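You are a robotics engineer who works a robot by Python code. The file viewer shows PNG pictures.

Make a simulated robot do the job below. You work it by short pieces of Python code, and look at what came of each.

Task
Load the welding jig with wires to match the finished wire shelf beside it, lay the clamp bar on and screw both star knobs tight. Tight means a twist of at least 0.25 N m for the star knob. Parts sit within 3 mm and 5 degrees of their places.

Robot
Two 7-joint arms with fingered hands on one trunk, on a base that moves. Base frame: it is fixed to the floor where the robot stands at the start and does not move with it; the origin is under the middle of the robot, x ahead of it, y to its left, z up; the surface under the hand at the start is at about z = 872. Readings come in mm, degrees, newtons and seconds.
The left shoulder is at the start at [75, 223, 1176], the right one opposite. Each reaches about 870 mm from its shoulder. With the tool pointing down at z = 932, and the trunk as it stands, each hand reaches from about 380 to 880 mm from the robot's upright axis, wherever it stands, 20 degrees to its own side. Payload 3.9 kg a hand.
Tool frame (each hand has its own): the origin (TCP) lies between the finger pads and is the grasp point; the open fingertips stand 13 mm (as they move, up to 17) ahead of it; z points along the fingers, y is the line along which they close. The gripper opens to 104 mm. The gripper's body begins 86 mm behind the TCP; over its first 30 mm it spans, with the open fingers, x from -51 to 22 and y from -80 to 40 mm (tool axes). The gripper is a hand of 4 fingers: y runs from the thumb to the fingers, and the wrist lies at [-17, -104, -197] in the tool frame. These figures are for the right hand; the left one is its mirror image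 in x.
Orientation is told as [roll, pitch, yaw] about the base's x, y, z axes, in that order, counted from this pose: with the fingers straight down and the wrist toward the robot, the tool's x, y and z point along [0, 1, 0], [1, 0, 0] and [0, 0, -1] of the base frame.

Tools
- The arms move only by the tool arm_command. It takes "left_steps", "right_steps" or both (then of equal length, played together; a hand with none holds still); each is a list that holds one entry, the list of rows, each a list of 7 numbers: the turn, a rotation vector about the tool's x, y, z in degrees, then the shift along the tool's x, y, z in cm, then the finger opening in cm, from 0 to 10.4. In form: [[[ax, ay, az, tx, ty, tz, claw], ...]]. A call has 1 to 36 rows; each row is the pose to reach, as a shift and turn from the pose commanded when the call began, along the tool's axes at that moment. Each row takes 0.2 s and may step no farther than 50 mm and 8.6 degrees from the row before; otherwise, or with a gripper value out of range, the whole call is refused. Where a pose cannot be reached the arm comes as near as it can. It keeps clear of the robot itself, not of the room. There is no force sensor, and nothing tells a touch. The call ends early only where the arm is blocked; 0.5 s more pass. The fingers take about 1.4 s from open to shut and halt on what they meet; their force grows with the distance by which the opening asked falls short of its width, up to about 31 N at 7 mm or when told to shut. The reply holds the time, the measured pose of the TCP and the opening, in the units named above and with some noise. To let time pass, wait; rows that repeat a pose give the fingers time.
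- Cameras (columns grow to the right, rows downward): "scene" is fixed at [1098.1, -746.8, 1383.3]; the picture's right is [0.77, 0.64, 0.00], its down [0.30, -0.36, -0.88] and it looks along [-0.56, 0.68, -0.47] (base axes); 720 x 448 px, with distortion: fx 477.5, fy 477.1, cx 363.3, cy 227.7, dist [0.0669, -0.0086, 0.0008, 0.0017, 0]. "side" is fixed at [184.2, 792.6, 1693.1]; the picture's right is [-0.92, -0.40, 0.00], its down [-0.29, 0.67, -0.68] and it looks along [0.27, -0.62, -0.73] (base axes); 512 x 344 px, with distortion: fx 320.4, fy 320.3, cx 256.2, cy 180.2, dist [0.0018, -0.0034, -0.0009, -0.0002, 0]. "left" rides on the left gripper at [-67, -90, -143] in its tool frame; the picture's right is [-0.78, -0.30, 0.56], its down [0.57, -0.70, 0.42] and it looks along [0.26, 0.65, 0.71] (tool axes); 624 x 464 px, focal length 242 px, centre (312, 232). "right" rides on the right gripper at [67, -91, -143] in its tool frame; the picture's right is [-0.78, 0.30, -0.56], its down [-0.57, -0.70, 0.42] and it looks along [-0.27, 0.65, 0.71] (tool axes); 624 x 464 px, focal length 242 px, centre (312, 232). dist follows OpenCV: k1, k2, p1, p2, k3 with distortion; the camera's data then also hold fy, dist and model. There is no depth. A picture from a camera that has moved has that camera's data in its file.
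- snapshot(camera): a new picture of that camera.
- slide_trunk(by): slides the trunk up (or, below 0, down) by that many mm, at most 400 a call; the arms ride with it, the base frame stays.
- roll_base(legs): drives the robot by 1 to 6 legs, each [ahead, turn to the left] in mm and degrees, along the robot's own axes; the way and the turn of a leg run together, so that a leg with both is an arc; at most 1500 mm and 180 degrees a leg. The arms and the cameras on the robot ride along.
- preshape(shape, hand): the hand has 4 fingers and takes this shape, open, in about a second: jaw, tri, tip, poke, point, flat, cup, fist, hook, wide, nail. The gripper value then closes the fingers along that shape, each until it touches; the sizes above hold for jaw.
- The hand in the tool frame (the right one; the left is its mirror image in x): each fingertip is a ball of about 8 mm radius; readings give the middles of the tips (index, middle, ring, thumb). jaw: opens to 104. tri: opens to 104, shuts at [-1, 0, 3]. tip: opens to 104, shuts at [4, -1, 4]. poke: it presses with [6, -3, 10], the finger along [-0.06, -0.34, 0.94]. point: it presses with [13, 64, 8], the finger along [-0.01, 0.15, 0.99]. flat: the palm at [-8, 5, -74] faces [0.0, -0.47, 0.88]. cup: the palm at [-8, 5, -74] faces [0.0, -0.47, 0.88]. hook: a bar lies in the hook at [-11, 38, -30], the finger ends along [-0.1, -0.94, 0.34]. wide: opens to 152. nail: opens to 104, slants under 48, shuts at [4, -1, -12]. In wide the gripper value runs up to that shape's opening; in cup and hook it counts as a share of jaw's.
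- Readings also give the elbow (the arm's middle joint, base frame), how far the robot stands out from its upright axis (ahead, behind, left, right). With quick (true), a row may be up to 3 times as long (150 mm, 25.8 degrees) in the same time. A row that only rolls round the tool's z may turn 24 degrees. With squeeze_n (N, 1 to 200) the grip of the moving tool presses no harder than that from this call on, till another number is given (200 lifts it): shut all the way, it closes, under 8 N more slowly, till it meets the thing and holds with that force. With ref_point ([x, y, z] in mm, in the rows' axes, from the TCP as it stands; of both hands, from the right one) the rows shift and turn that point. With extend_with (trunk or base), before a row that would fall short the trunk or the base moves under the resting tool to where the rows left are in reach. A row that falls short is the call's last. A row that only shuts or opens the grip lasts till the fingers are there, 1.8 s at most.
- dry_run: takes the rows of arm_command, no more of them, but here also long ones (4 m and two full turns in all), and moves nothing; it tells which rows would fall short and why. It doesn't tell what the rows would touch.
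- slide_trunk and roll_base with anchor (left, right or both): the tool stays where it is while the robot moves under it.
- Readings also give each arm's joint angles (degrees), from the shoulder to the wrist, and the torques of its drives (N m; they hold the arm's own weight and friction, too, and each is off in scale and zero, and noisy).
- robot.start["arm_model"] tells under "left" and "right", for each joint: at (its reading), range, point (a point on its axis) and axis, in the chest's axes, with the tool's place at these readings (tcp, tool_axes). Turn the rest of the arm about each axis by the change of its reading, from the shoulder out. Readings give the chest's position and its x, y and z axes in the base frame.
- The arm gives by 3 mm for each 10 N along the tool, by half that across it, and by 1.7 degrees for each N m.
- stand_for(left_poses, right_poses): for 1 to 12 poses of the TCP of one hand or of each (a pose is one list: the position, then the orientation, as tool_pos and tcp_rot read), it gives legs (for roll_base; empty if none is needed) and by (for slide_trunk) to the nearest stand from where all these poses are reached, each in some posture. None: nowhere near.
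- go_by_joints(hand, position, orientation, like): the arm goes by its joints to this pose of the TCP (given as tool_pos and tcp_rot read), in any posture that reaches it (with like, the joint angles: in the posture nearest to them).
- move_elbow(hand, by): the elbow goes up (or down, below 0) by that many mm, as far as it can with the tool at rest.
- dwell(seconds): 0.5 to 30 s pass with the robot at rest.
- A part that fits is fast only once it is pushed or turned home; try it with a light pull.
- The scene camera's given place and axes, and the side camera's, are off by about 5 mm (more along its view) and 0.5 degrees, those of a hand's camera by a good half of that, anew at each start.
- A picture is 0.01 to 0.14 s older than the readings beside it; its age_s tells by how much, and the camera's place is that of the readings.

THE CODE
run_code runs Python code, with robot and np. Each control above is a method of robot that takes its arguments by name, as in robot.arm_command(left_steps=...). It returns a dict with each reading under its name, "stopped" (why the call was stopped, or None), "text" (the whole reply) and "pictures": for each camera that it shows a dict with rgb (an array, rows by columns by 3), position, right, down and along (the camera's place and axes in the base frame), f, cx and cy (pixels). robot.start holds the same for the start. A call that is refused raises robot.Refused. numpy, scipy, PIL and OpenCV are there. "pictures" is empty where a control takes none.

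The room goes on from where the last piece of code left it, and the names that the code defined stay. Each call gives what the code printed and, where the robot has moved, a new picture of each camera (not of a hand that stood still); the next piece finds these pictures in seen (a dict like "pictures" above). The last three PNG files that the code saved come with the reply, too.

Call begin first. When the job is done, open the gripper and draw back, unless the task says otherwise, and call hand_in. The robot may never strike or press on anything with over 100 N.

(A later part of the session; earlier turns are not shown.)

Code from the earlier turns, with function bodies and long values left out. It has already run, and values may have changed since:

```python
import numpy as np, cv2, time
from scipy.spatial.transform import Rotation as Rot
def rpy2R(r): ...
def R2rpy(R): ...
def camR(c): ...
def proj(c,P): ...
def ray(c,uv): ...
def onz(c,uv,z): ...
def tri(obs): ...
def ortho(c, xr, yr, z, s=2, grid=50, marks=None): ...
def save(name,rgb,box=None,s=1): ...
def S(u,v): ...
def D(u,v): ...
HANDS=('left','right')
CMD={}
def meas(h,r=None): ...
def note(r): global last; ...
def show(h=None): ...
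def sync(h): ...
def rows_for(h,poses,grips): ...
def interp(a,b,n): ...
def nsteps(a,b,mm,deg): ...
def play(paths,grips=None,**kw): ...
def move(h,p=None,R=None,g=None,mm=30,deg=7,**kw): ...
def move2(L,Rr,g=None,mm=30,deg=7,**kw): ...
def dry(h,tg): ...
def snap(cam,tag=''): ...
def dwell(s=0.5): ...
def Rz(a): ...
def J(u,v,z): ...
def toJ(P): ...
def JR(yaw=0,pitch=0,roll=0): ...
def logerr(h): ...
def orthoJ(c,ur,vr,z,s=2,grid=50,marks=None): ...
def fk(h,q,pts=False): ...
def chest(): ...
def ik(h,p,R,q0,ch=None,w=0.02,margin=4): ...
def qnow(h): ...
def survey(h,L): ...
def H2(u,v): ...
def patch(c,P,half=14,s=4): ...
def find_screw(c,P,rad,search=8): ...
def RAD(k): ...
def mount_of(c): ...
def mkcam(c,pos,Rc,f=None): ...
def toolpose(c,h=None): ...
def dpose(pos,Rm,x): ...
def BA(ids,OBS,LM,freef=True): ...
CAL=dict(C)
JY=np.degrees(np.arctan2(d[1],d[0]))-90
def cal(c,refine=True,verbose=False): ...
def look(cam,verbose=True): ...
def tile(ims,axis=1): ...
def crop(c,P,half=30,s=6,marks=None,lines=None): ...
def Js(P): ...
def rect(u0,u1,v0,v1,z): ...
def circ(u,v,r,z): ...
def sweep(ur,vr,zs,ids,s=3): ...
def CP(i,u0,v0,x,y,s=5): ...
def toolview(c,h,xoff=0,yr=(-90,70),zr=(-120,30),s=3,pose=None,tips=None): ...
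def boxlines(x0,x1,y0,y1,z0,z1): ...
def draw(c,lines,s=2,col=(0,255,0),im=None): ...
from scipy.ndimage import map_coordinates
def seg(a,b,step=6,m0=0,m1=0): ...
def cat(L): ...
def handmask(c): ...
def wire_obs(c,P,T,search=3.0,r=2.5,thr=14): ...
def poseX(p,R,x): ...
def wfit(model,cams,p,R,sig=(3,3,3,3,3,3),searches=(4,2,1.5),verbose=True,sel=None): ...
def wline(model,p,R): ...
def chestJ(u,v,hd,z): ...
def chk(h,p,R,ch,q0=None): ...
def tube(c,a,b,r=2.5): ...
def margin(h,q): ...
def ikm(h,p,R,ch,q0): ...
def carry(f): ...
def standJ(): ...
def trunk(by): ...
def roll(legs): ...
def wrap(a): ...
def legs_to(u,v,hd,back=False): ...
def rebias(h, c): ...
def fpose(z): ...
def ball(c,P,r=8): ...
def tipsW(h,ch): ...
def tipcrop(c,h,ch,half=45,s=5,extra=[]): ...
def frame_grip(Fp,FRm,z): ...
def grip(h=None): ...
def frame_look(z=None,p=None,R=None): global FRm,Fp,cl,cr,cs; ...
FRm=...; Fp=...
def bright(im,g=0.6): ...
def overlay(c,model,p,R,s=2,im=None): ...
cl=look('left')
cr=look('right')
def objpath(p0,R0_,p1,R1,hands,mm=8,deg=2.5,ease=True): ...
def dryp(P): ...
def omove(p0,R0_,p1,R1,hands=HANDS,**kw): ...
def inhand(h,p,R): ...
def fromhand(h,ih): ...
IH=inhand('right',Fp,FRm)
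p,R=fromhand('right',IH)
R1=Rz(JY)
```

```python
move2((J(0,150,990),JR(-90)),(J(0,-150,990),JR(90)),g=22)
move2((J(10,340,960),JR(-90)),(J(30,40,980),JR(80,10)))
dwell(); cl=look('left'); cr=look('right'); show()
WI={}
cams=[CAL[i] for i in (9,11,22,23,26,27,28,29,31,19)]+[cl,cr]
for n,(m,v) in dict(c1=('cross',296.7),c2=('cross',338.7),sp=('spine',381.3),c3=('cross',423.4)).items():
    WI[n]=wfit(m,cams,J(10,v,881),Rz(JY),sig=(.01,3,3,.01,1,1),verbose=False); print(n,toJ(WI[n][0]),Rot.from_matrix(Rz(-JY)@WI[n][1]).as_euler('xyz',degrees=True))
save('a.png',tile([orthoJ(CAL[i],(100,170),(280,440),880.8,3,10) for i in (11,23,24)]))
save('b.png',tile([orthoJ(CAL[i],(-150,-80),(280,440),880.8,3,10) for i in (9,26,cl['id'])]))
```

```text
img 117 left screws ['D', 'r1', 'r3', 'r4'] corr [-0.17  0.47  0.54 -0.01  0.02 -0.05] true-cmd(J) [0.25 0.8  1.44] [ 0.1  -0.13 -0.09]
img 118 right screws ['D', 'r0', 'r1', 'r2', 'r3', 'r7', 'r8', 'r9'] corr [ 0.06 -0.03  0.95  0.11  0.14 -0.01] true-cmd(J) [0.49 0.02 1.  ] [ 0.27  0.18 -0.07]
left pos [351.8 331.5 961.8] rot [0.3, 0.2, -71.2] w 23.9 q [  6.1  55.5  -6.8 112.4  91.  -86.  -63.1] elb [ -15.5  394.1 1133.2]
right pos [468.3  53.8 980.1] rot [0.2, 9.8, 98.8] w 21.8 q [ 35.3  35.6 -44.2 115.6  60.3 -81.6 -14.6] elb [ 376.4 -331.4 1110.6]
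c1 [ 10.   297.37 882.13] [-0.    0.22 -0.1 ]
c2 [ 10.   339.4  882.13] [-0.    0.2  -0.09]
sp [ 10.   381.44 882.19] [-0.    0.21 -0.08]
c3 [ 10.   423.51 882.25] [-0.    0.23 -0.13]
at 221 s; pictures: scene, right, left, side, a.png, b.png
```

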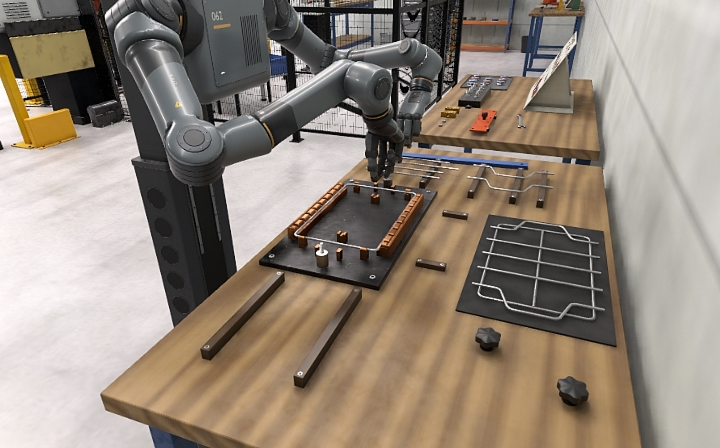

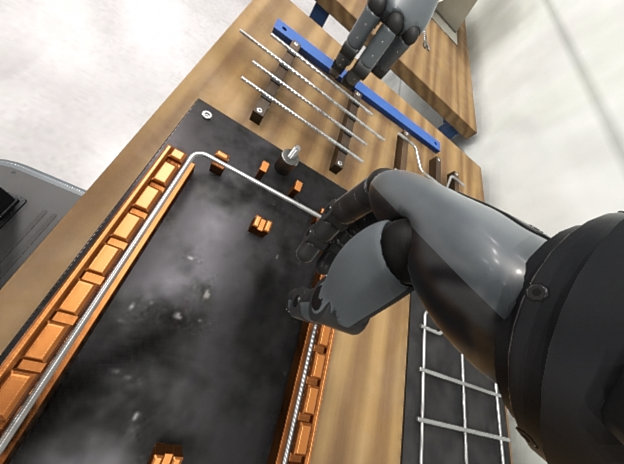

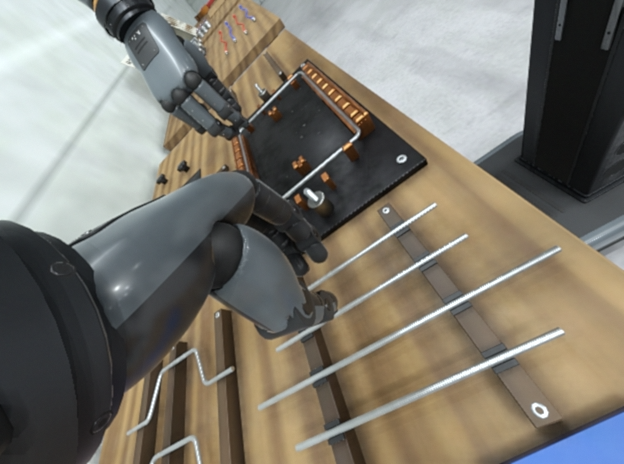

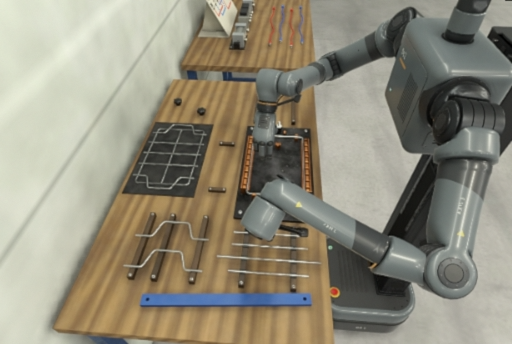

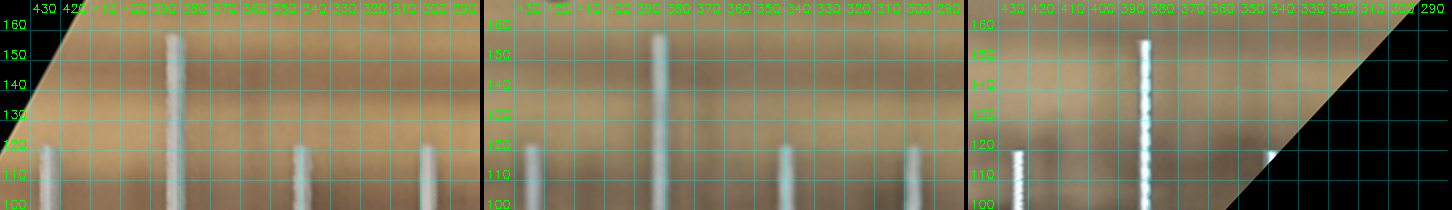

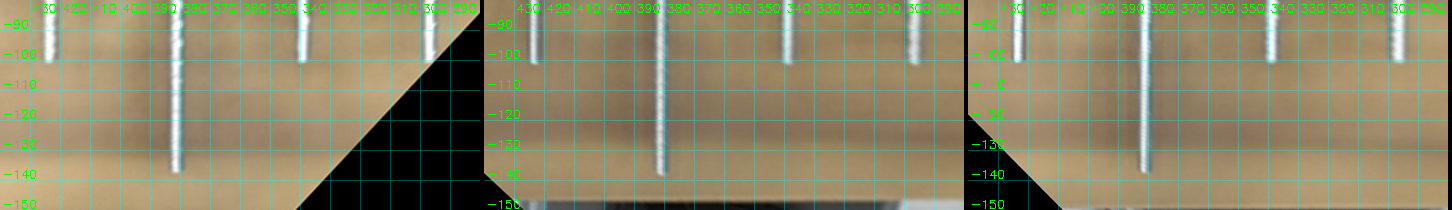

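```python
def servo(h,p,R,n=2,tol=0.4,mm=8,g=None,verbose=False):
    move(h,p,R,g=g,mm=mm)
    for i in range(n):
        dwell(); c=look(h,verbose); e=c['true'][0]-p
        if np.linalg.norm(e)<tol or i==n-1: break
        rebias(h,c); move(h,p,R,mm=mm)
    print('servo',h,'err J',e@Rz(JY),'rot',Rot.from_matrix(c['true'][1]@R.T).as_rotvec(degrees=True)@Rz(JY),'screws',c['nob']); return c
def wtool(c,p,R): 
    tp,tR=c['true']; print('  wire in tool',tR.T@(p-tp),'axis',np.round(tR.T@R[:,0],3))
move('right',J(60,170,960),JR(90,0))
move('left',J(8,381.4,905),JR(-90),g=14)
cl=servo('left',J(8,381.4,883.9),JR(-90),n=3)
play({'left':[CMD['left']]*2},{'left':8})
play({'left':[CMD['left']]*5},{'left':0},squeeze_n=3); grip('left')
cl=look('left'); cr=look('right'); Wp,WR=wfit('spine',[cl,cr],J(10,381.4,881.5),Rz(JY),sig=(.01,3,4,.01,3,3),searches=(7,4,2)); wtool(cl,Wp,WR)
move('left',CMD['left'][0]+[0,0,7],mm=3); dwell(2); grip('left')
cl=look('left'); cr=look('right'); Wp,WR=wfit('spine',[cl,cr],Wp+[0,0,7],WR,sig=(.01,3,4,.01,3,3),searches=(7,4,2)); wtool(cl,Wp,WR)
```

```text
servo left err J [-0.51 -0.63  0.5 ] rot [ 0.08 -0.09  0.45] screws 4
left w 0.1 [[-7.2, 6.8, 4.5], [11.1, 7.0, 3.9], [0.2, -9.7, 2.6]]
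img 122 left screws ['D', 'r1', 'r2', 'r3'] corr [-0.5  -0.1   0.25 -0.02  0.    0.17] true-cmd(J) [-0.16 -0.31 -0.05] [ 0.08 -0.09  0.38]
img 123 right screws ['r1', 'r2', 'r3', 'r5', 'r6', 's0', 's1'] corr [ 0.91 -0.31 -0.44  0.04  0.02 -0.13] true-cmd(J) [ 2.43 -1.53 -0.44] [ 0.09  0.11 -0.12]
spine J [ 10.   382.17 882.21] rot [-0.    0.27 -0.01] dx [ 0.    0.77  0.71  0.    0.27 -0.01] sd [0.01 0.26 0.34 0.01 0.24 0.17] {122: (38, 0.02, 0.11), 123: (34, -0.0, 0.1)}
  wire in tool [ 2.17 -1.06  1.65] axis [1.   0.01 0.01]
left w 0.1 [[-7.2, 6.8, 4.5], [11.1, 7.0, 3.9], [0.2, -9.7, 2.6]]
img 124 left screws ['D', 'r1', 'r2', 'r3'] corr [ 0.08  0.22 -0.01 -0.03  0.    0.18] true-cmd(J) [-0.11 -0.09 -0.06] [ 0.07 -0.09  0.39]
img 125 right screws ['r1', 'r2', 'r3', 'r5', 'r6', 's0', 's1'] corr [ 0.89 -0.3  -0.46  0.04  0.02 -0.12] true-cmd(J) [ 2.42 -1.52 -0.46] [ 0.09  0.11 -0.11]
spine J [ 10.   382.22 889.2 ] rot [0.03 2.29 1.57] dx [-0.    0.05 -0.01  0.    2.02  1.58] sd [0.01 0.26 0.33 0.01 0.23 0.17] {124: (38, 0.01, 0.19), 125: (34, 0.01, 0.2)}
  wire in tool [ 2.12 -0.9   1.64] axis [ 1.   -0.02  0.04]
at 233 s; pictures: scene, right, left, side
```

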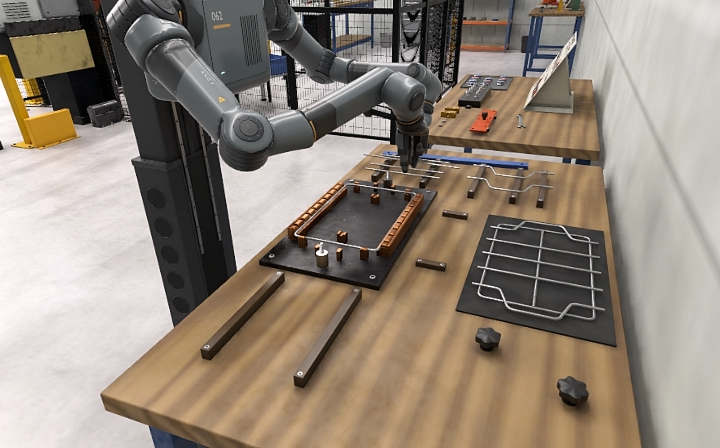

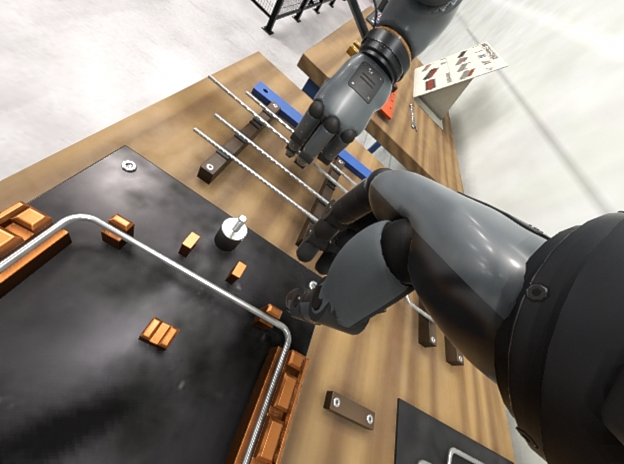

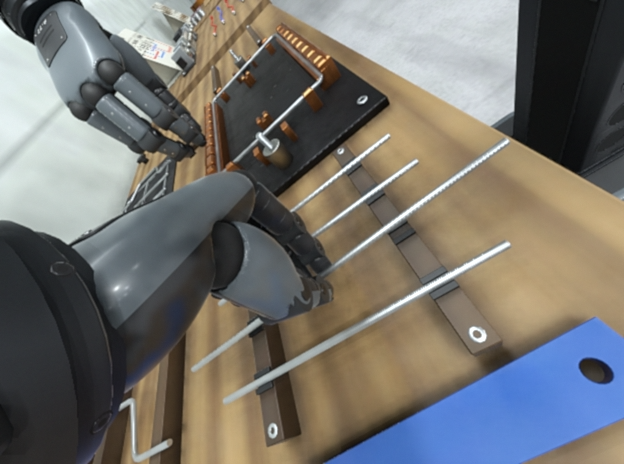

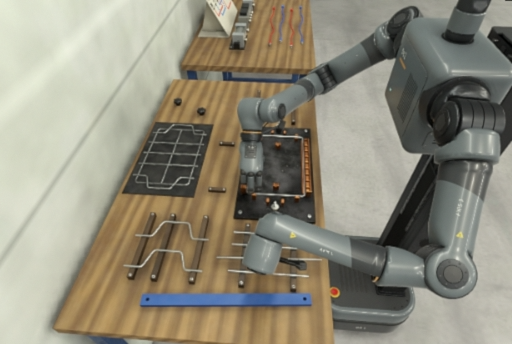

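```python
def wlook(model,p,R,h='left',cams=('left','right'),sig=(.01,3,4,.01,3,3),searches=(7,4,2),verbose=False):
    global Wp,WR,CC
    CC={k:look(k,verbose) for k in cams}; Wp,WR=wfit(model,list(CC.values()),p,R,sig=sig,searches=searches); wtool(CC[h],Wp,WR)
move('left',CMD['left'][0]+[0,0,6],mm=3); dwell(1); wlook('spine',Wp+[0,0,6],WR)
for i in range(2):
    dwell(5); wlook('spine',Wp,WR); grip('left')
```

```text
spine J [ 10.   382.48 895.28] rot [0.03 2.3  1.63] dx [-0.    0.26  0.08  0.    0.02  0.05] sd [0.01 0.26 0.33 0.01 0.23 0.17] {126: (38, 0.12, 0.17), 127: (33, -0.0, 0.1)}
  wire in tool [ 1.74 -0.91  1.58] axis [ 1.   -0.02  0.04]
spine J [ 10.   382.51 895.24] rot [0.03 2.32 1.63] dx [-0.    0.03 -0.04 -0.    0.02 -0.  ] sd [0.01 0.26 0.33 0.01 0.23 0.17] {128: (38, 0.02, 0.2), 129: (33, 0.01, 0.11)}
  wire in tool [ 1.76 -0.93  1.59] axis [ 1.   -0.02  0.04]
left w 0.1 [[-7.2, 6.8, 4.5], [11.1, 7.0, 3.9], [0.2, -9.7, 2.6]]
spine J [ 10.   382.45 895.21] rot [0.03 2.32 1.64] dx [ 0.   -0.05 -0.03  0.    0.    0.01] sd [0.01 0.26 0.33 0.01 0.23 0.17] {130: (38, 0.09, 0.2), 131: (33, 0.0, 0.12)}
  wire in tool [ 1.76 -0.88  1.62] axis [ 1.   -0.02  0.04]
left w 0.1 [[-7.2, 6.8, 4.5], [11.1, 7.0, 3.9], [0.2, -9.7, 2.6]]
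at 244 s; pictures: scene, left, side
```

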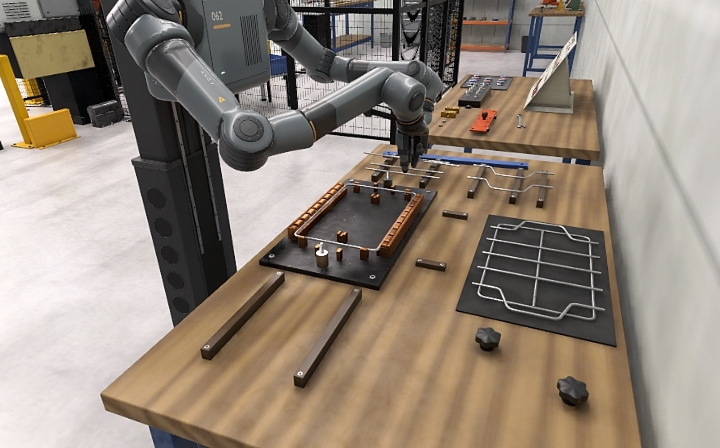

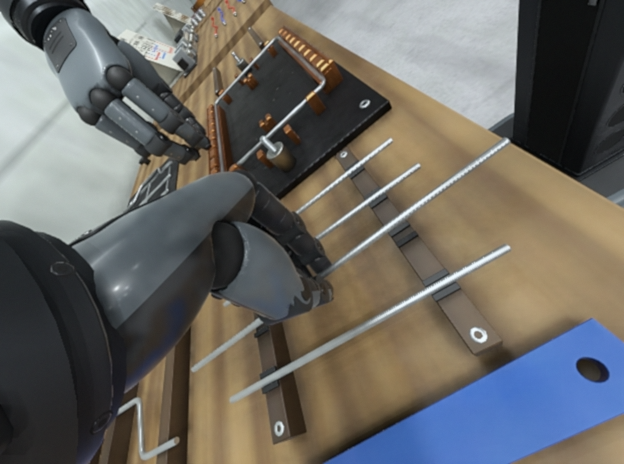

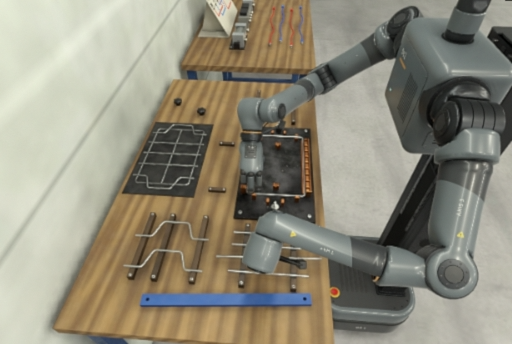

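```python
lib10=r'''
def find_end(c,E,t,search=5,r=2.5):
    # E end point, t outward direction; returns shift of the end along t
    g=np.minimum(c['rgb'][...,2].astype(np.float32),165); H,W=g.shape; uv=proj(c,E)
    if not np.isfinite(uv).all() or not(8<uv[0]<W-9 and 8<uv[1]<H-9) or not handmask(c)[int(uv[1]),int(uv[0])]: return None
    v=E-c['position']; dist=np.linalg.norm(v); v/=dist; cs_=abs(v@t); tn=cs_/np.sqrt(1-cs_**2); n=np.cross(v,t); n/=np.linalg.norm(n)
    ds=np.arange(-search-8,search+10,0.1); Q=E+ds[:,None,None]*t+np.array([-.7,0,.7])[None,:,None]*n; uv=proj(c,Q)
    pr=map_coordinates(g,[uv[...,1],uv[...,0]],order=1,mode='nearest').mean(1); w=max(0.8,0.7*dist/c['f']/np.sqrt(1-cs_**2))
    d=np.arange(-search,search,0.1)+r*tn; s=np.interp(d-w,ds,pr)-np.interp(d+w,ds,pr); k=np.argmax(s)
    if s[k]<20: return None
    kk=s>0.8*s[k]; kk&=np.abs(d-d[k])<2
    return d[kk].mean()-r*tn, s[k], w
HALF={'spine':146.75,'cross':110,'handle':110}
def ends(model,cams,p,R):
    out=[]
    for c in cams:
        for sg in (1,-1):
            e=find_end(c,p+sg*HALF[model]*R[:,0],sg*R[:,0])
            if e: out.append((c['id'],sg,round(float(sg*e[0]),2),round(float(e[1])),round(float(e[2]),1)))
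    print('  ends (id,side,shift,contrast,w)',out); return out
'''
open('lib10.py','w').write(lib10); exec(lib10)
ends('spine',[CC['left'],CC['right']],Wp,WR)
ends('spine',[CAL[i] for i in (9,11,23,24,26,117)],*WI['sp'])
move('right',J(30,-230,970),JR(90,0))
p1=Wp+[0,0,65]; omove(Wp,WR,p1,Rz(JY),hands=['left'],mm=12,deg=2)
p2=J(0,0,955); omove(p1,Rz(JY),p2,Rz(JY+90),hands=['left'],mm=25,deg=6)
p3=J(0,0,912); omove(p2,Rz(JY+90),p3,Rz(JY+90),hands=['left'],mm=10,deg=6); dwell(); show()
wlook('spine',p3,Rz(JY+90),cams=('left','right','scene'),sig=(3,.01,4,3,.01,3),verbose=True); ends('spine',CC.values(),Wp,WR)
```

```text
ends (id,side,shift,contrast,w) [(130, 1, 0.6, 66, 1.3), (130, -1, 1.25, 116, 0.8)]
  ends (id,side,shift,contrast,w) [(9, 1, 0.4, 36, 1.4), (9, -1, 0.05, 43, 1.1), (11, 1, -0.1, 53, 1.3), (23, 1, -0.2, 40, 1.0), (24, 1, 0.35, 67, 0.8), (26, -1, 0.55, 57, 1.0), (117, 1, -0.5, 42, 1.2), (117, -1, 0.6, 50, 0.8)]
left 10 every row is in reach
left 25 every row is in reach
left 9 every row is in reach
left pos [455.7   2.6 915.1] rot [2.5, 0.0, 17.6] w 0.1 q [ 19.   10.7 -62.8 105.5 -13.5 -91.   65.6] elb [ 106.3  209.  1025.5]
right pos [ 555.5 -201.4  969.4] rot [0.2, 0.0, 109.0] w 21.8 q [ 12.5  60.5 -12.4 107.2  96.4 -83.  -64.3] elb [ 303.5 -475.8 1157.2]
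img 132 left screws ['A', 's2', 's3'] corr [ 0.04  0.07 -0.73  0.04  0.07 -0.01] true-cmd(J) [ 0.76 -1.01  0.01] [0.15 0.04 0.17]
img 133 right screws ['B', 'C', 'D', 'r1', 'r4', 'f0', 'f1'] corr [ 1.78 -0.68 -0.12  0.15  0.03 -0.15] true-cmd(J) [ 1.87 -0.99 -0.42] [ 0.15  0.08 -0.09]
spine J [  1.2    0.   912.05] rot [ 0.    0.51 90.56] dx [ 1.2   0.    0.05 -0.51  0.    0.56] sd [0.29 0.01 0.56 0.37 0.01 0.2 ] {132: (38, -0.01, 0.02), 133: (52, -0.1, 0.12), 134: (12, 0.28, 0.46)}
  wire in tool [ 3.02 -0.64  1.7 ] axis [ 1.   -0.04  0.05]
  ends (id,side,shift,contrast,w) [(132, 1, -2.05, 101, 1.3), (132, -1, -0.65, 146, 0.8), (133, -1, 1.5, 65, 1.0), (134, 1, -3.5, 35, 3.8), (134, -1, 3.7, 62, 2.4)]
at 258 s; pictures: scene, right, left, side
```

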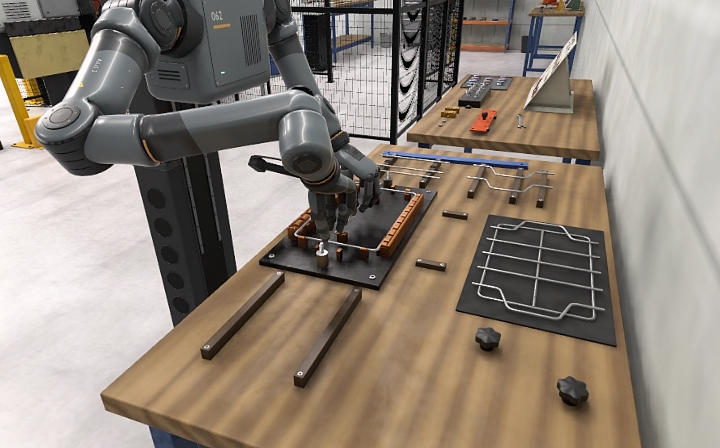

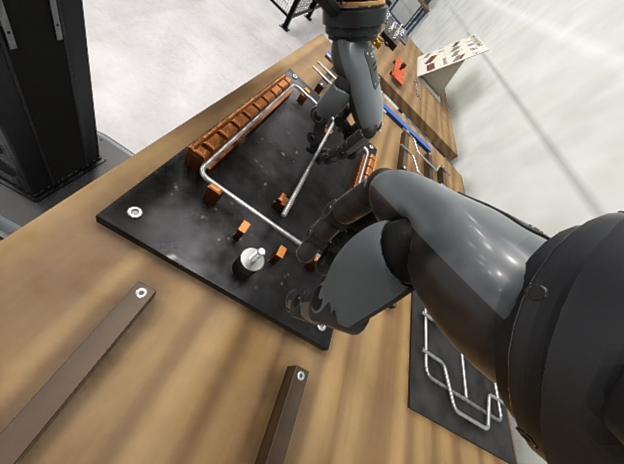

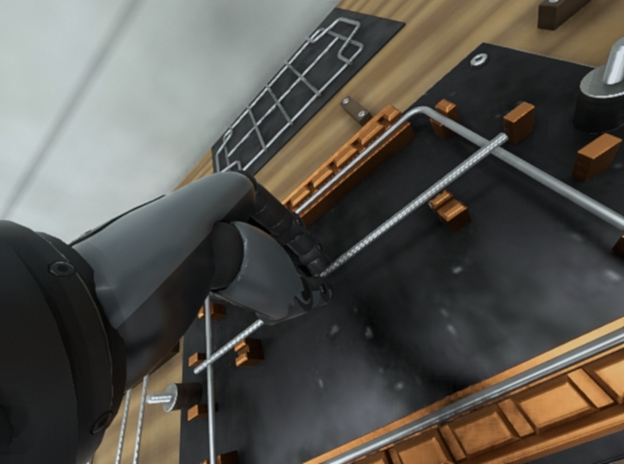

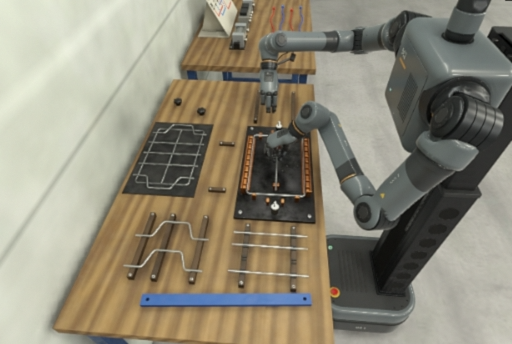

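```python
Wp=Wp+WR[:,0]*(-0.7)
omove(Wp,WR,J(0,0.3,900),Rz(JY+90),hands=['left'],mm=4,deg=0.5); dwell()
wlook('spine',J(0,0.3,900),Rz(JY+90),cams=('left','right','scene'),sig=(3,.01,4,3,.01,3),verbose=True); ends('spine',CC.values(),Wp,WR)
cl,cr=CC['left'],CC['right']
save('a.png',tile([tile([crop(c,J(0,sg*130,895),45,5,lines=[wline('spine',Wp,WR)]) for c,sg in ((cl,-1),(cl,1),(cr,-1))])],0))
```

```text
left 7 every row is in reach
img 135 left screws ['A', 's2', 's3'] corr [ 0.06 -0.05 -0.71  0.04  0.06 -0.01] true-cmd(J) [ 0.96 -1.23 -0.53] [0.04 0.12 0.15]
img 136 right screws ['B', 'C', 'D', 'r1', 'r4', 'f0', 'f1'] corr [ 1.82 -0.69 -0.16  0.15  0.03 -0.16] true-cmd(J) [ 1.91 -1.02 -0.46] [ 0.16  0.08 -0.1 ]
spine J [ -0.08   0.3  900.06] rot [-0.   -0.07 90.15] dx [-0.08 -0.    0.06  0.07  0.    0.15] sd [0.28 0.01 0.52 0.33 0.01 0.19] {135: (38, 0.0, 0.01), 136: (48, 0.14, 0.22), 137: (21, -0.27, 0.76)}
  wire in tool [ 2.56 -0.9   1.08] axis [ 1.   -0.04  0.05]
  ends (id,side,shift,contrast,w) [(135, 1, -3.3, 114, 1.3), (135, -1, -0.05, 142, 0.8), (136, -1, 1.9, 79, 1.0), (137, 1, -3.3, 73, 3.7), (137, -1, 3.95, 79, 2.4)]
at 260 s; pictures: scene, left, side, a.png
```

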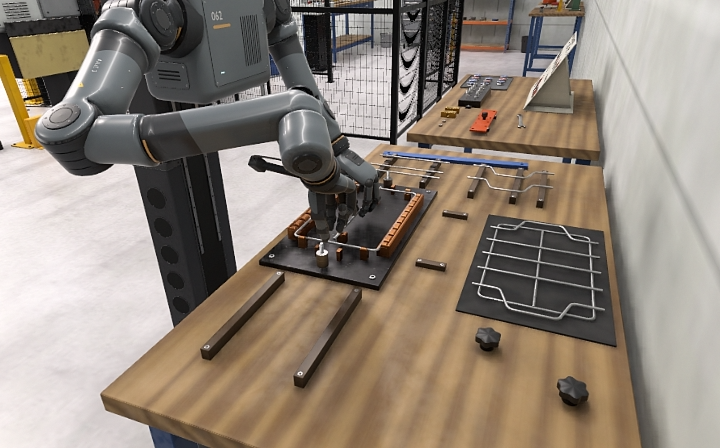

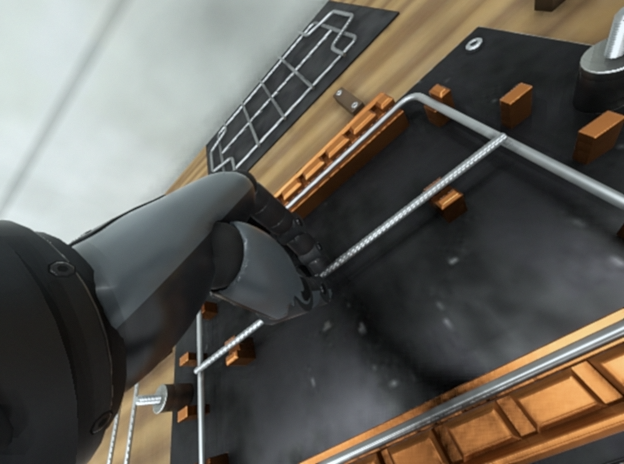

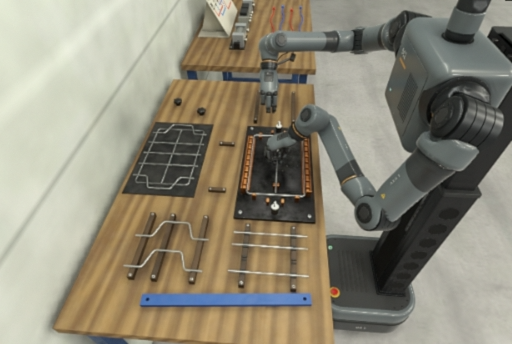

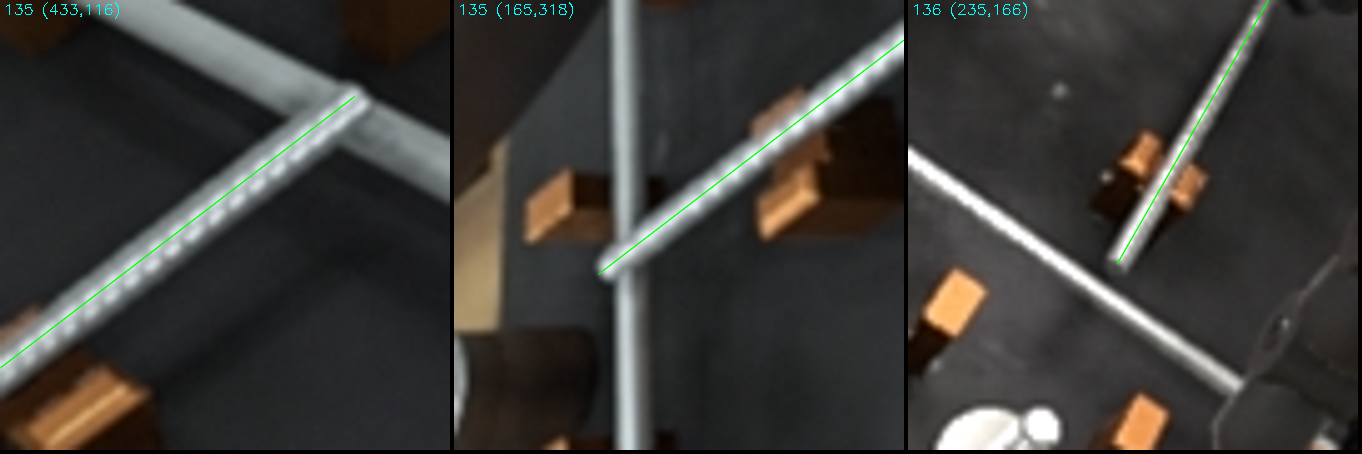

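```python
def profile(c,P,T):
    n=np.cross(T,P-c['position']); n/=np.linalg.norm(n); ds=np.arange(-5,5.1,.5)
    uv=proj(c,P+ds[:,None,None]*n+np.linspace(-8,8,17)[None,:,None]*T)
    print(c['id'],'n',n@Rz(JY),map_coordinates(c['rgb'][...,2].astype(float),[uv[...,1],uv[...,0]],order=1).mean(1).round().astype(int))
for c in (cl,cr):
    for s_ in (-130,-70,130): profile(c,Wp+s_*WR[:,0],WR[:,0])
print(toJ(wline('spine',Wp,WR)))
```

```text
135 n [-0.84 -0.   -0.55] [ 34  34  33  31  36  68 112 137 160 196 209 197 199 186 139  98  69  43  32  32  34]
135 n [-0.84 -0.   -0.55] [ 42  41  40  40  47  77 112 138 169 205 219 217 211 184 137  92  62  44  38  38  39]
135 n [-0.84 -0.   -0.55] [ 71  68  67  72  88 111 138 165 194 219 230 221 194 163 134 108  81  57  42  37  37]
136 n [-0.99 -0.   -0.16] [ 10  11  22  47  81 115 144 163 183 210 235 240 223 189 146 101  61  32  17  10   7]
136 n [-0.99 -0.   -0.16] [ 31  32  38  51  69  90 110 129 150 174 191 193 176 146 112  80  53  36  29  29  31]
136 n [-0.99 -0.   -0.16] [36 38 40 41 41 42 43 45 47 49 51 53 54 54 53 52 51 50 49 48 48]
[[   0.3  -146.7   899.88]
 [  -0.45  147.3   900.25]]
at 260 s; pictures: none, as the robot has not moved
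```

```python
omove(Wp,WR,J(0,0.6,892.4),Rz(JY+90),hands=['left'],mm=2.5,deg=0.5); dwell()
wlook('spine',J(0,0.6,892.4),Rz(JY+90),cams=('left','right','scene'),sig=(3,.01,4,3,.01,3),verbose=True)
def release(h,gs=(7,12),up=25):
    for g in gs: play({h:[CMD[h]]*3},{h:g})
    move(h,CMD[h][0]+[0,0,up],mm=6)
if abs(toJ(Wp)[0])<1 and toJ(Wp)[2]<894:
    release('left'); move('left',J(-20,20,960),JR(0,10),g=22); dwell()
    wlook('spine',J(0,0.3,892),Rz(JY+90),cams=('left','right','scene'),sig=(3,.01,4,3,.01,3))
    save('a.png',orthoJ(CC['left'],(-130,130),(-200,200),891.5,3,20))
```

```text
left 7 every row is in reach
img 138 left screws ['A', 's2', 's3'] corr [ 0.73 -0.48 -0.47 -0.02  0.06 -0.03] true-cmd(J) [ 1.12 -0.38 -0.1 ] [0.03 0.14 0.21]
img 139 right screws ['B', 'C', 'D', 'r1', 'r4', 'f0', 'f1'] corr [ 1.77 -0.67 -0.06  0.13  0.03 -0.16] true-cmd(J) [ 1.82 -0.97 -0.31] [ 0.14  0.08 -0.1 ]
spine J [  0.34   0.6  892.62] rot [ 0.    0.07 90.05] dx [ 0.34  0.    0.22 -0.07 -0.    0.05] sd [0.26 0.01 0.47 0.3  0.01 0.17] {138: (38, -0.0, 0.0), 139: (47, 0.16, 0.19), 140: (29, -0.32, 0.55)}
  wire in tool [ 1.7  -0.69  1.23] axis [ 1.   -0.04  0.05]
spine J [  0.46   0.3  891.67] rot [-0.    0.17 89.99] dx [ 0.46 -0.   -0.33 -0.17 -0.   -0.01] sd [0.19 0.01 0.45 0.32 0.01 0.13] {141: (33, -0.01, 0.2), 142: (57, 0.09, 0.1), 143: (57, 0.04, 0.45)}
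  wire in tool [-18.98  30.45  62.61] axis [1.   0.01 0.01]
at 268 s; pictures: scene, left, side, a.png
```

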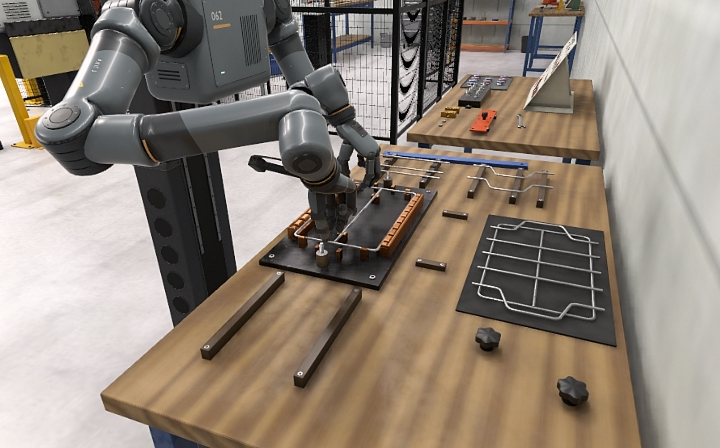

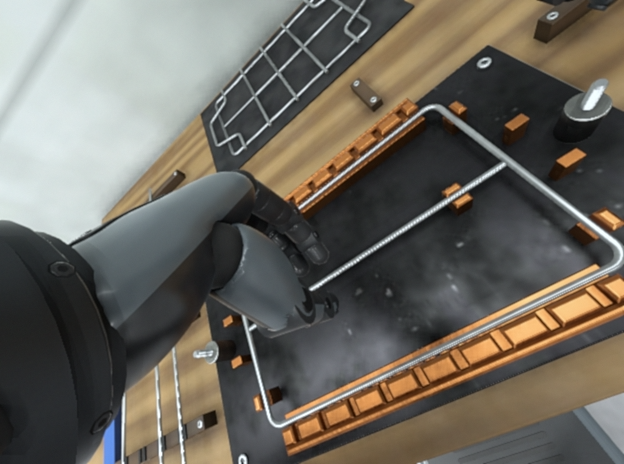

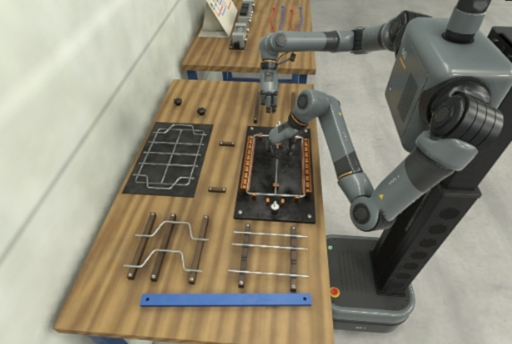

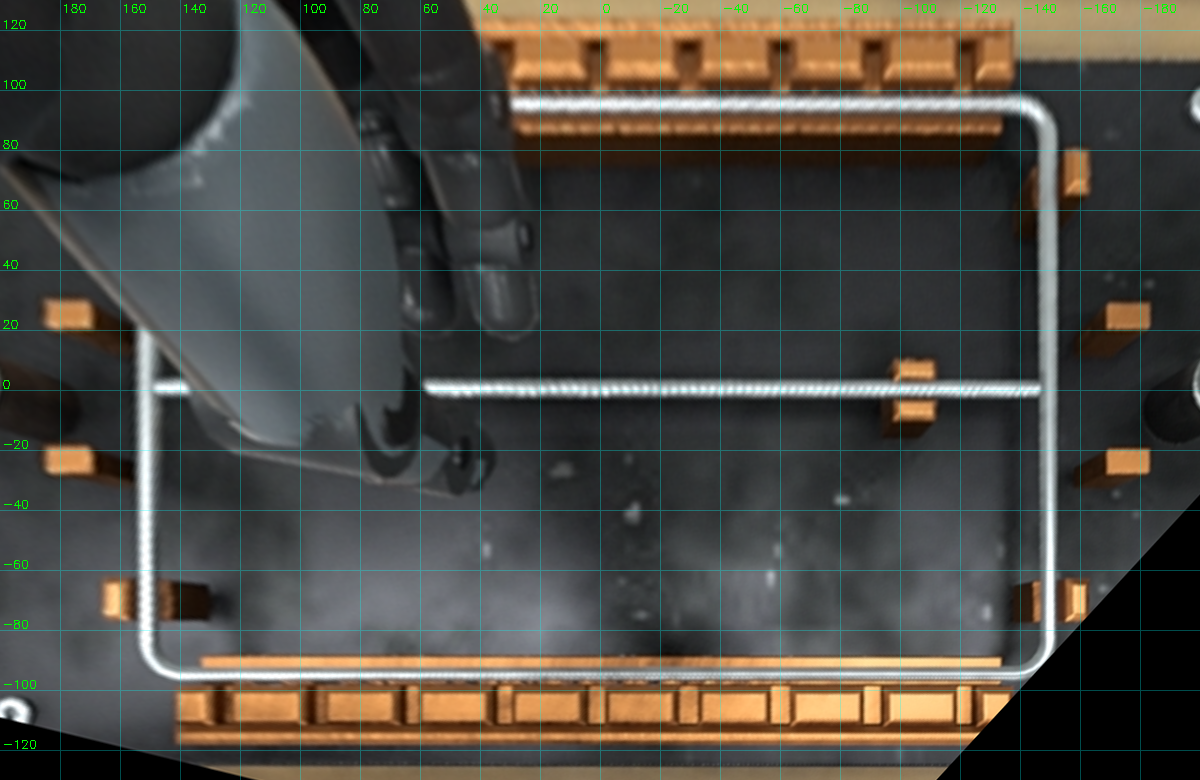

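```python
def pinch(h,N=3):
    play({h:[CMD[h]]*2},{h:8}); play({h:[CMD[h]]*5},{h:0},squeeze_n=N); grip(h)
def pick_cross(v,off=22,N=3):
    move('left',J(10+off,v,945),JR(-90),g=14,mm=35); move('left',J(10+off,v,900),mm=15)
    c=servo('left',J(10+off,v,884.0),JR(-90),n=3,tol=0.6)
    pinch('left',N)
    move('left',CMD['left'][0]+[0,0,14],mm=3); dwell(1)
    wlook('cross',J(10.3,v,895),Rz(JY),cams=('left','right'),sig=(.01,1,1.5,.01,4,3),searches=(9,5,3,2)); ends('cross',[CC['left']],Wp,WR); grip('left')
move('left',J(20,150,960),JR(-60))
move('right',J(60,100,960),JR(90,0)) if False else None
pick_cross(297.4)
```

```text
servo left err J [-0.09  0.07  0.12] rot [-0.09  0.04  0.07] screws 2
left w 2.7 [[-7.4, 8.5, 3.8], [11.3, 8.2, 3.8], [0.4, -10.3, 2.7]]
cross J [ 10.3  298.77 896.29] rot [ 0.04 -1.19 -3.74] dx [ 0.    1.37  1.29  0.   -1.19 -3.74] sd [0.01 0.36 0.43 0.01 0.38 0.34] {146: (27, -0.0, 0.2), 147: (36, -0.33, 0.5)}
  wire in tool [-22.25  -0.6    2.2 ] axis [ 1.    0.07 -0.02]
  ends (id,side,shift,contrast,w) []
left w 2.1 [[-7.1, 8.4, 4.0], [11.3, 8.2, 3.8], [0.4, -10.3, 2.7]]
at 280 s; pictures: scene, left, side
```

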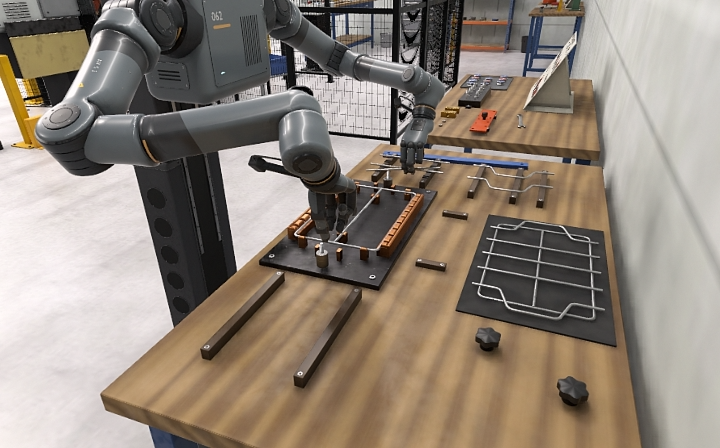

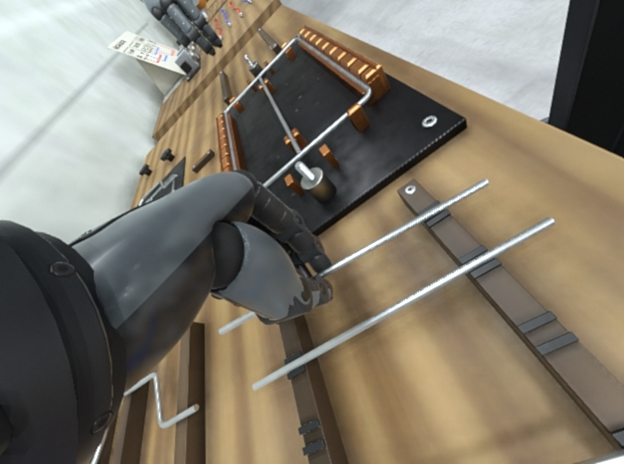

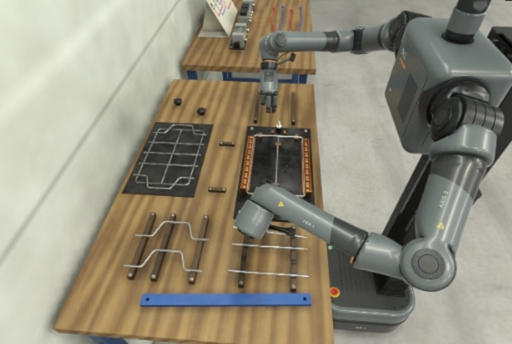

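```python
cl=CC['left']; cr=CC['right']; cs=look('scene'); cd=look('side')
tp,tR=cl['true']
def from_ends(c,uv1,uv2,G,s1,s2):
    # wire through grip point G; ends at known distances along it
    out=[]
    for uv,s_ in ((uv1,s1),(uv2,s2)):
        r=ray(c,uv); o=c['position']-G; b=o@r; disc=b*b-(o@o-s_*s_)
        out.append([toJ(c['position']+r*t) for t in (-b-np.sqrt(max(disc,0)),-b+np.sqrt(max(disc,0)))])
    return out
print(from_ends(cl,(488,181),(220,331),tp+tR@[0,-.7,2.5],132,88))
save('a.png',tile([crop(cs,J(10,297,890),50,6,marks=wline('cross',Wp,WR)),crop(cr,J(10,297,890),50,6,marks=wline('cross',Wp,WR))]))
save('b.png',overlay(cl,'cross',Wp,WR))
```

```text
[[array([-59.25, 351.9 , 974.64]), array([-98.19, 297.55, 877.78])], [array([ 48.17, 340.91, 971.7 ]), array([119.14, 299.03, 911.62])]]
at 280 s; pictures: a.png, b.png
```

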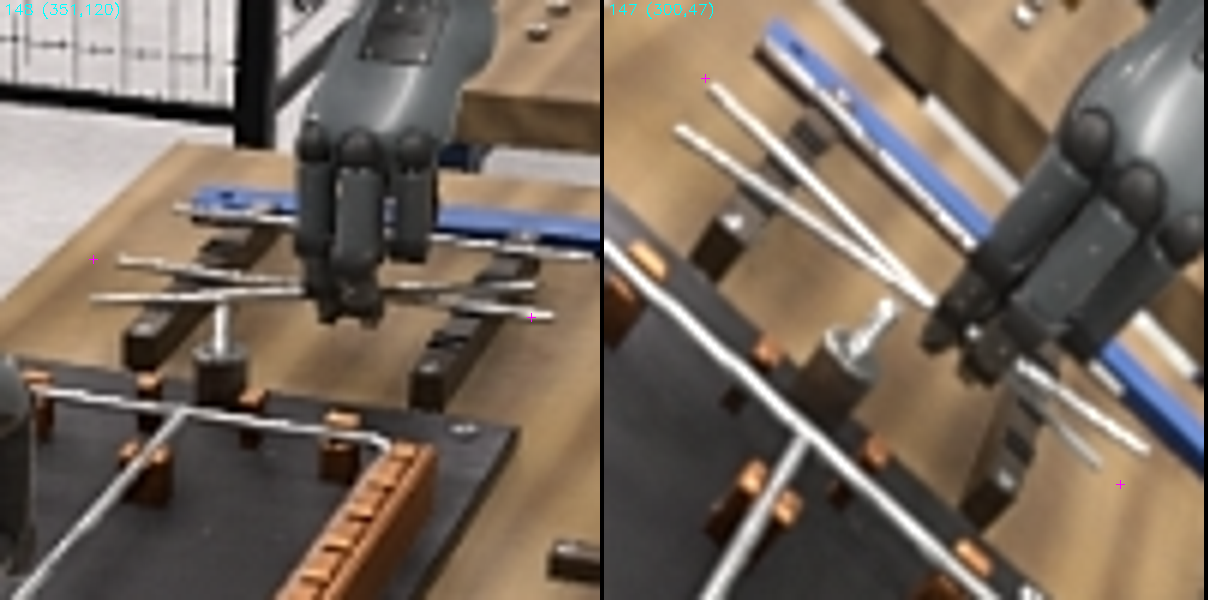

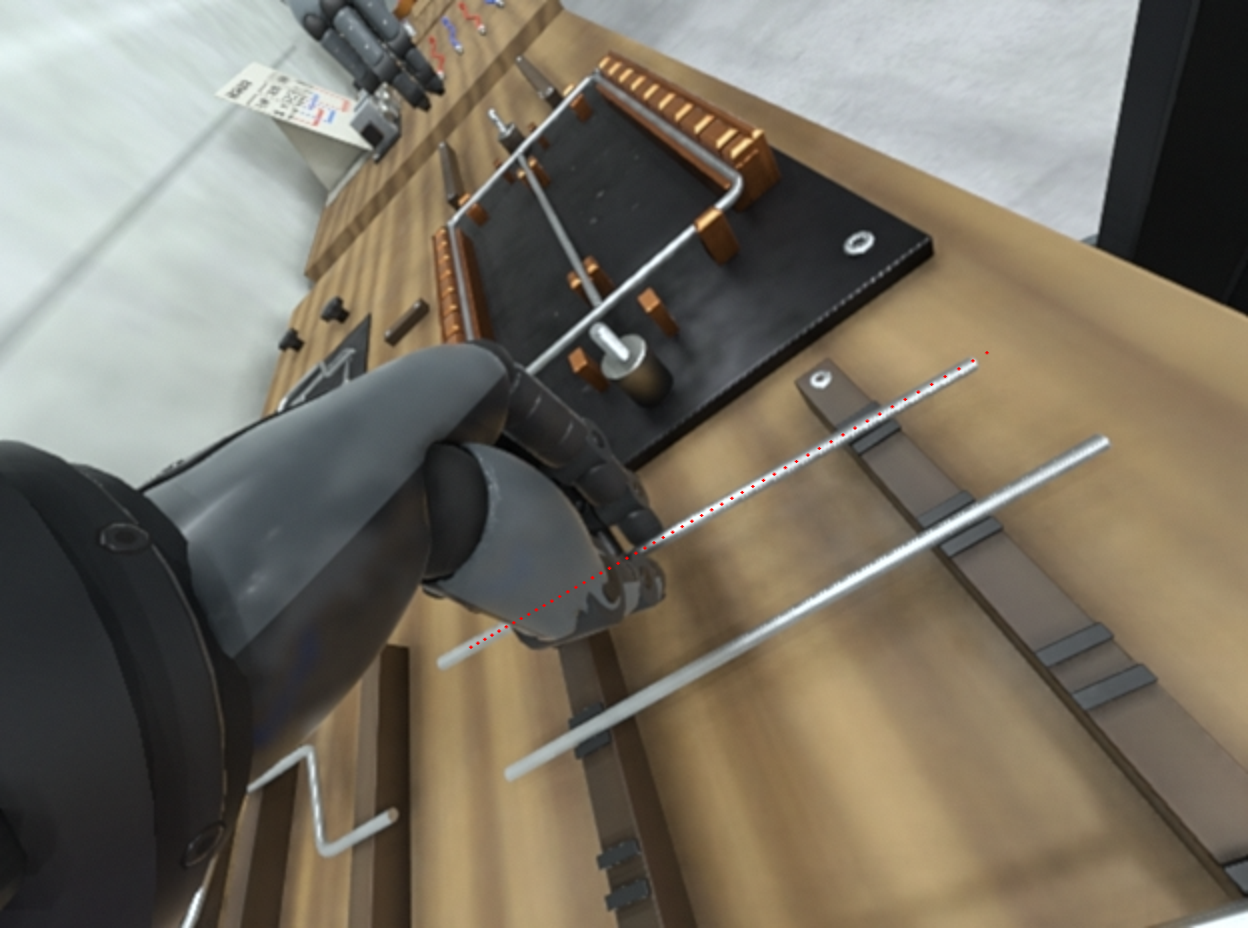

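```python
def wire_from_cam(c,model,G,xg,R0_,angs=np.arange(-15,15.1,1.5)):
    pass
move('left',CMD['left'][0]-[0,0,14],mm=3)
for g in (7,12): play({'left':[CMD['left']]*3},{'left':g})
dwell(); wlook('cross',J(10.3,297.4,882),Rz(JY),cams=('left',),sig=(.01,1,.3,.01,.1,1),searches=(3,2)); ends('cross',[CC['left']],Wp,WR)
c=servo('left',J(32,297.4,884.0),JR(-90),n=2,tol=0.6)
pinch('left',7)
wlook('cross',J(10.3,297.4,882),Rz(JY),cams=('left',),sig=(.01,.3,3,.01,1,.1),searches=(5,3,2)); ends('cross',[CC['left']],Wp,WR)
move('left',CMD['left'][0]+[0,0,10],mm=3); dwell(1); grip('left')
cs=look('scene'); cr=look('right'); cl=look('left')
save('a.png',tile([crop(cs,J(10,297,890),50,6,marks=[J(-100,297.4,891),J(120,297.4,891)]),crop(cr,J(10,297,890),50,6,marks=[J(-100,297.4,891),J(120,297.4,891)])]))
```

```text
cross J [ 10.3  297.1  882.02] rot [ 0.   -0.   -0.12] dx [-0.   -0.3   0.02 -0.   -0.   -0.12] sd [0.01 0.37 0.3  0.01 0.1  0.31] {150: (29, -0.01, 0.19)}
  wire in tool [-22.07   0.75   1.5 ] axis [ 1.  0. -0.]
  ends (id,side,shift,contrast,w) [(150, 1, -0.15, 48, 0.9), (150, -1, -0.4, 43, 0.8)]
servo left err J [ 0.49  0.31 -0.05] rot [-0.1   0.06  0.08] screws 2
left w 1.6 [[-5.7, 6.5, 3.0], [11.0, 3.1, 3.3], [-0.9, -6.6, 2.2]]
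cross J [ 10.3  297.32 887.91] rot [ 0.   -3.07 -0.05] dx [-0.   -0.08  5.91  0.   -3.07 -0.05] sd [0.01 0.3  0.94 0.01 0.72 0.1 ] {153: (27, 0.18, 0.87)}
  wire in tool [-22.16   0.54  -4.06] axis [ 1.    0.   -0.06]
  ends (id,side,shift,contrast,w) []
left w 1.6 [[-5.7, 6.5, 3.0], [11.0, 3.1, 3.3], [-0.9, -6.6, 2.2]]
img 155 right screws ['B', 'C', 'D', 'r0', 'r1', 'r4', 'f0', 'f1'] corr [ 1.79 -0.6  -0.12  0.13  0.03 -0.15] true-cmd(J) [ 1.92 -0.87 -0.37] [ 0.13  0.09 -0.09]
img 156 left screws ['D', 'r1'] corr [-0.23  0.06  0.16 -0.06  0.03  0.07] true-cmd(J) [ 0.41 -0.08  0.26] [-0.09  0.04  0.08]
at 291 s; pictures: scene, left, side, a.png
```

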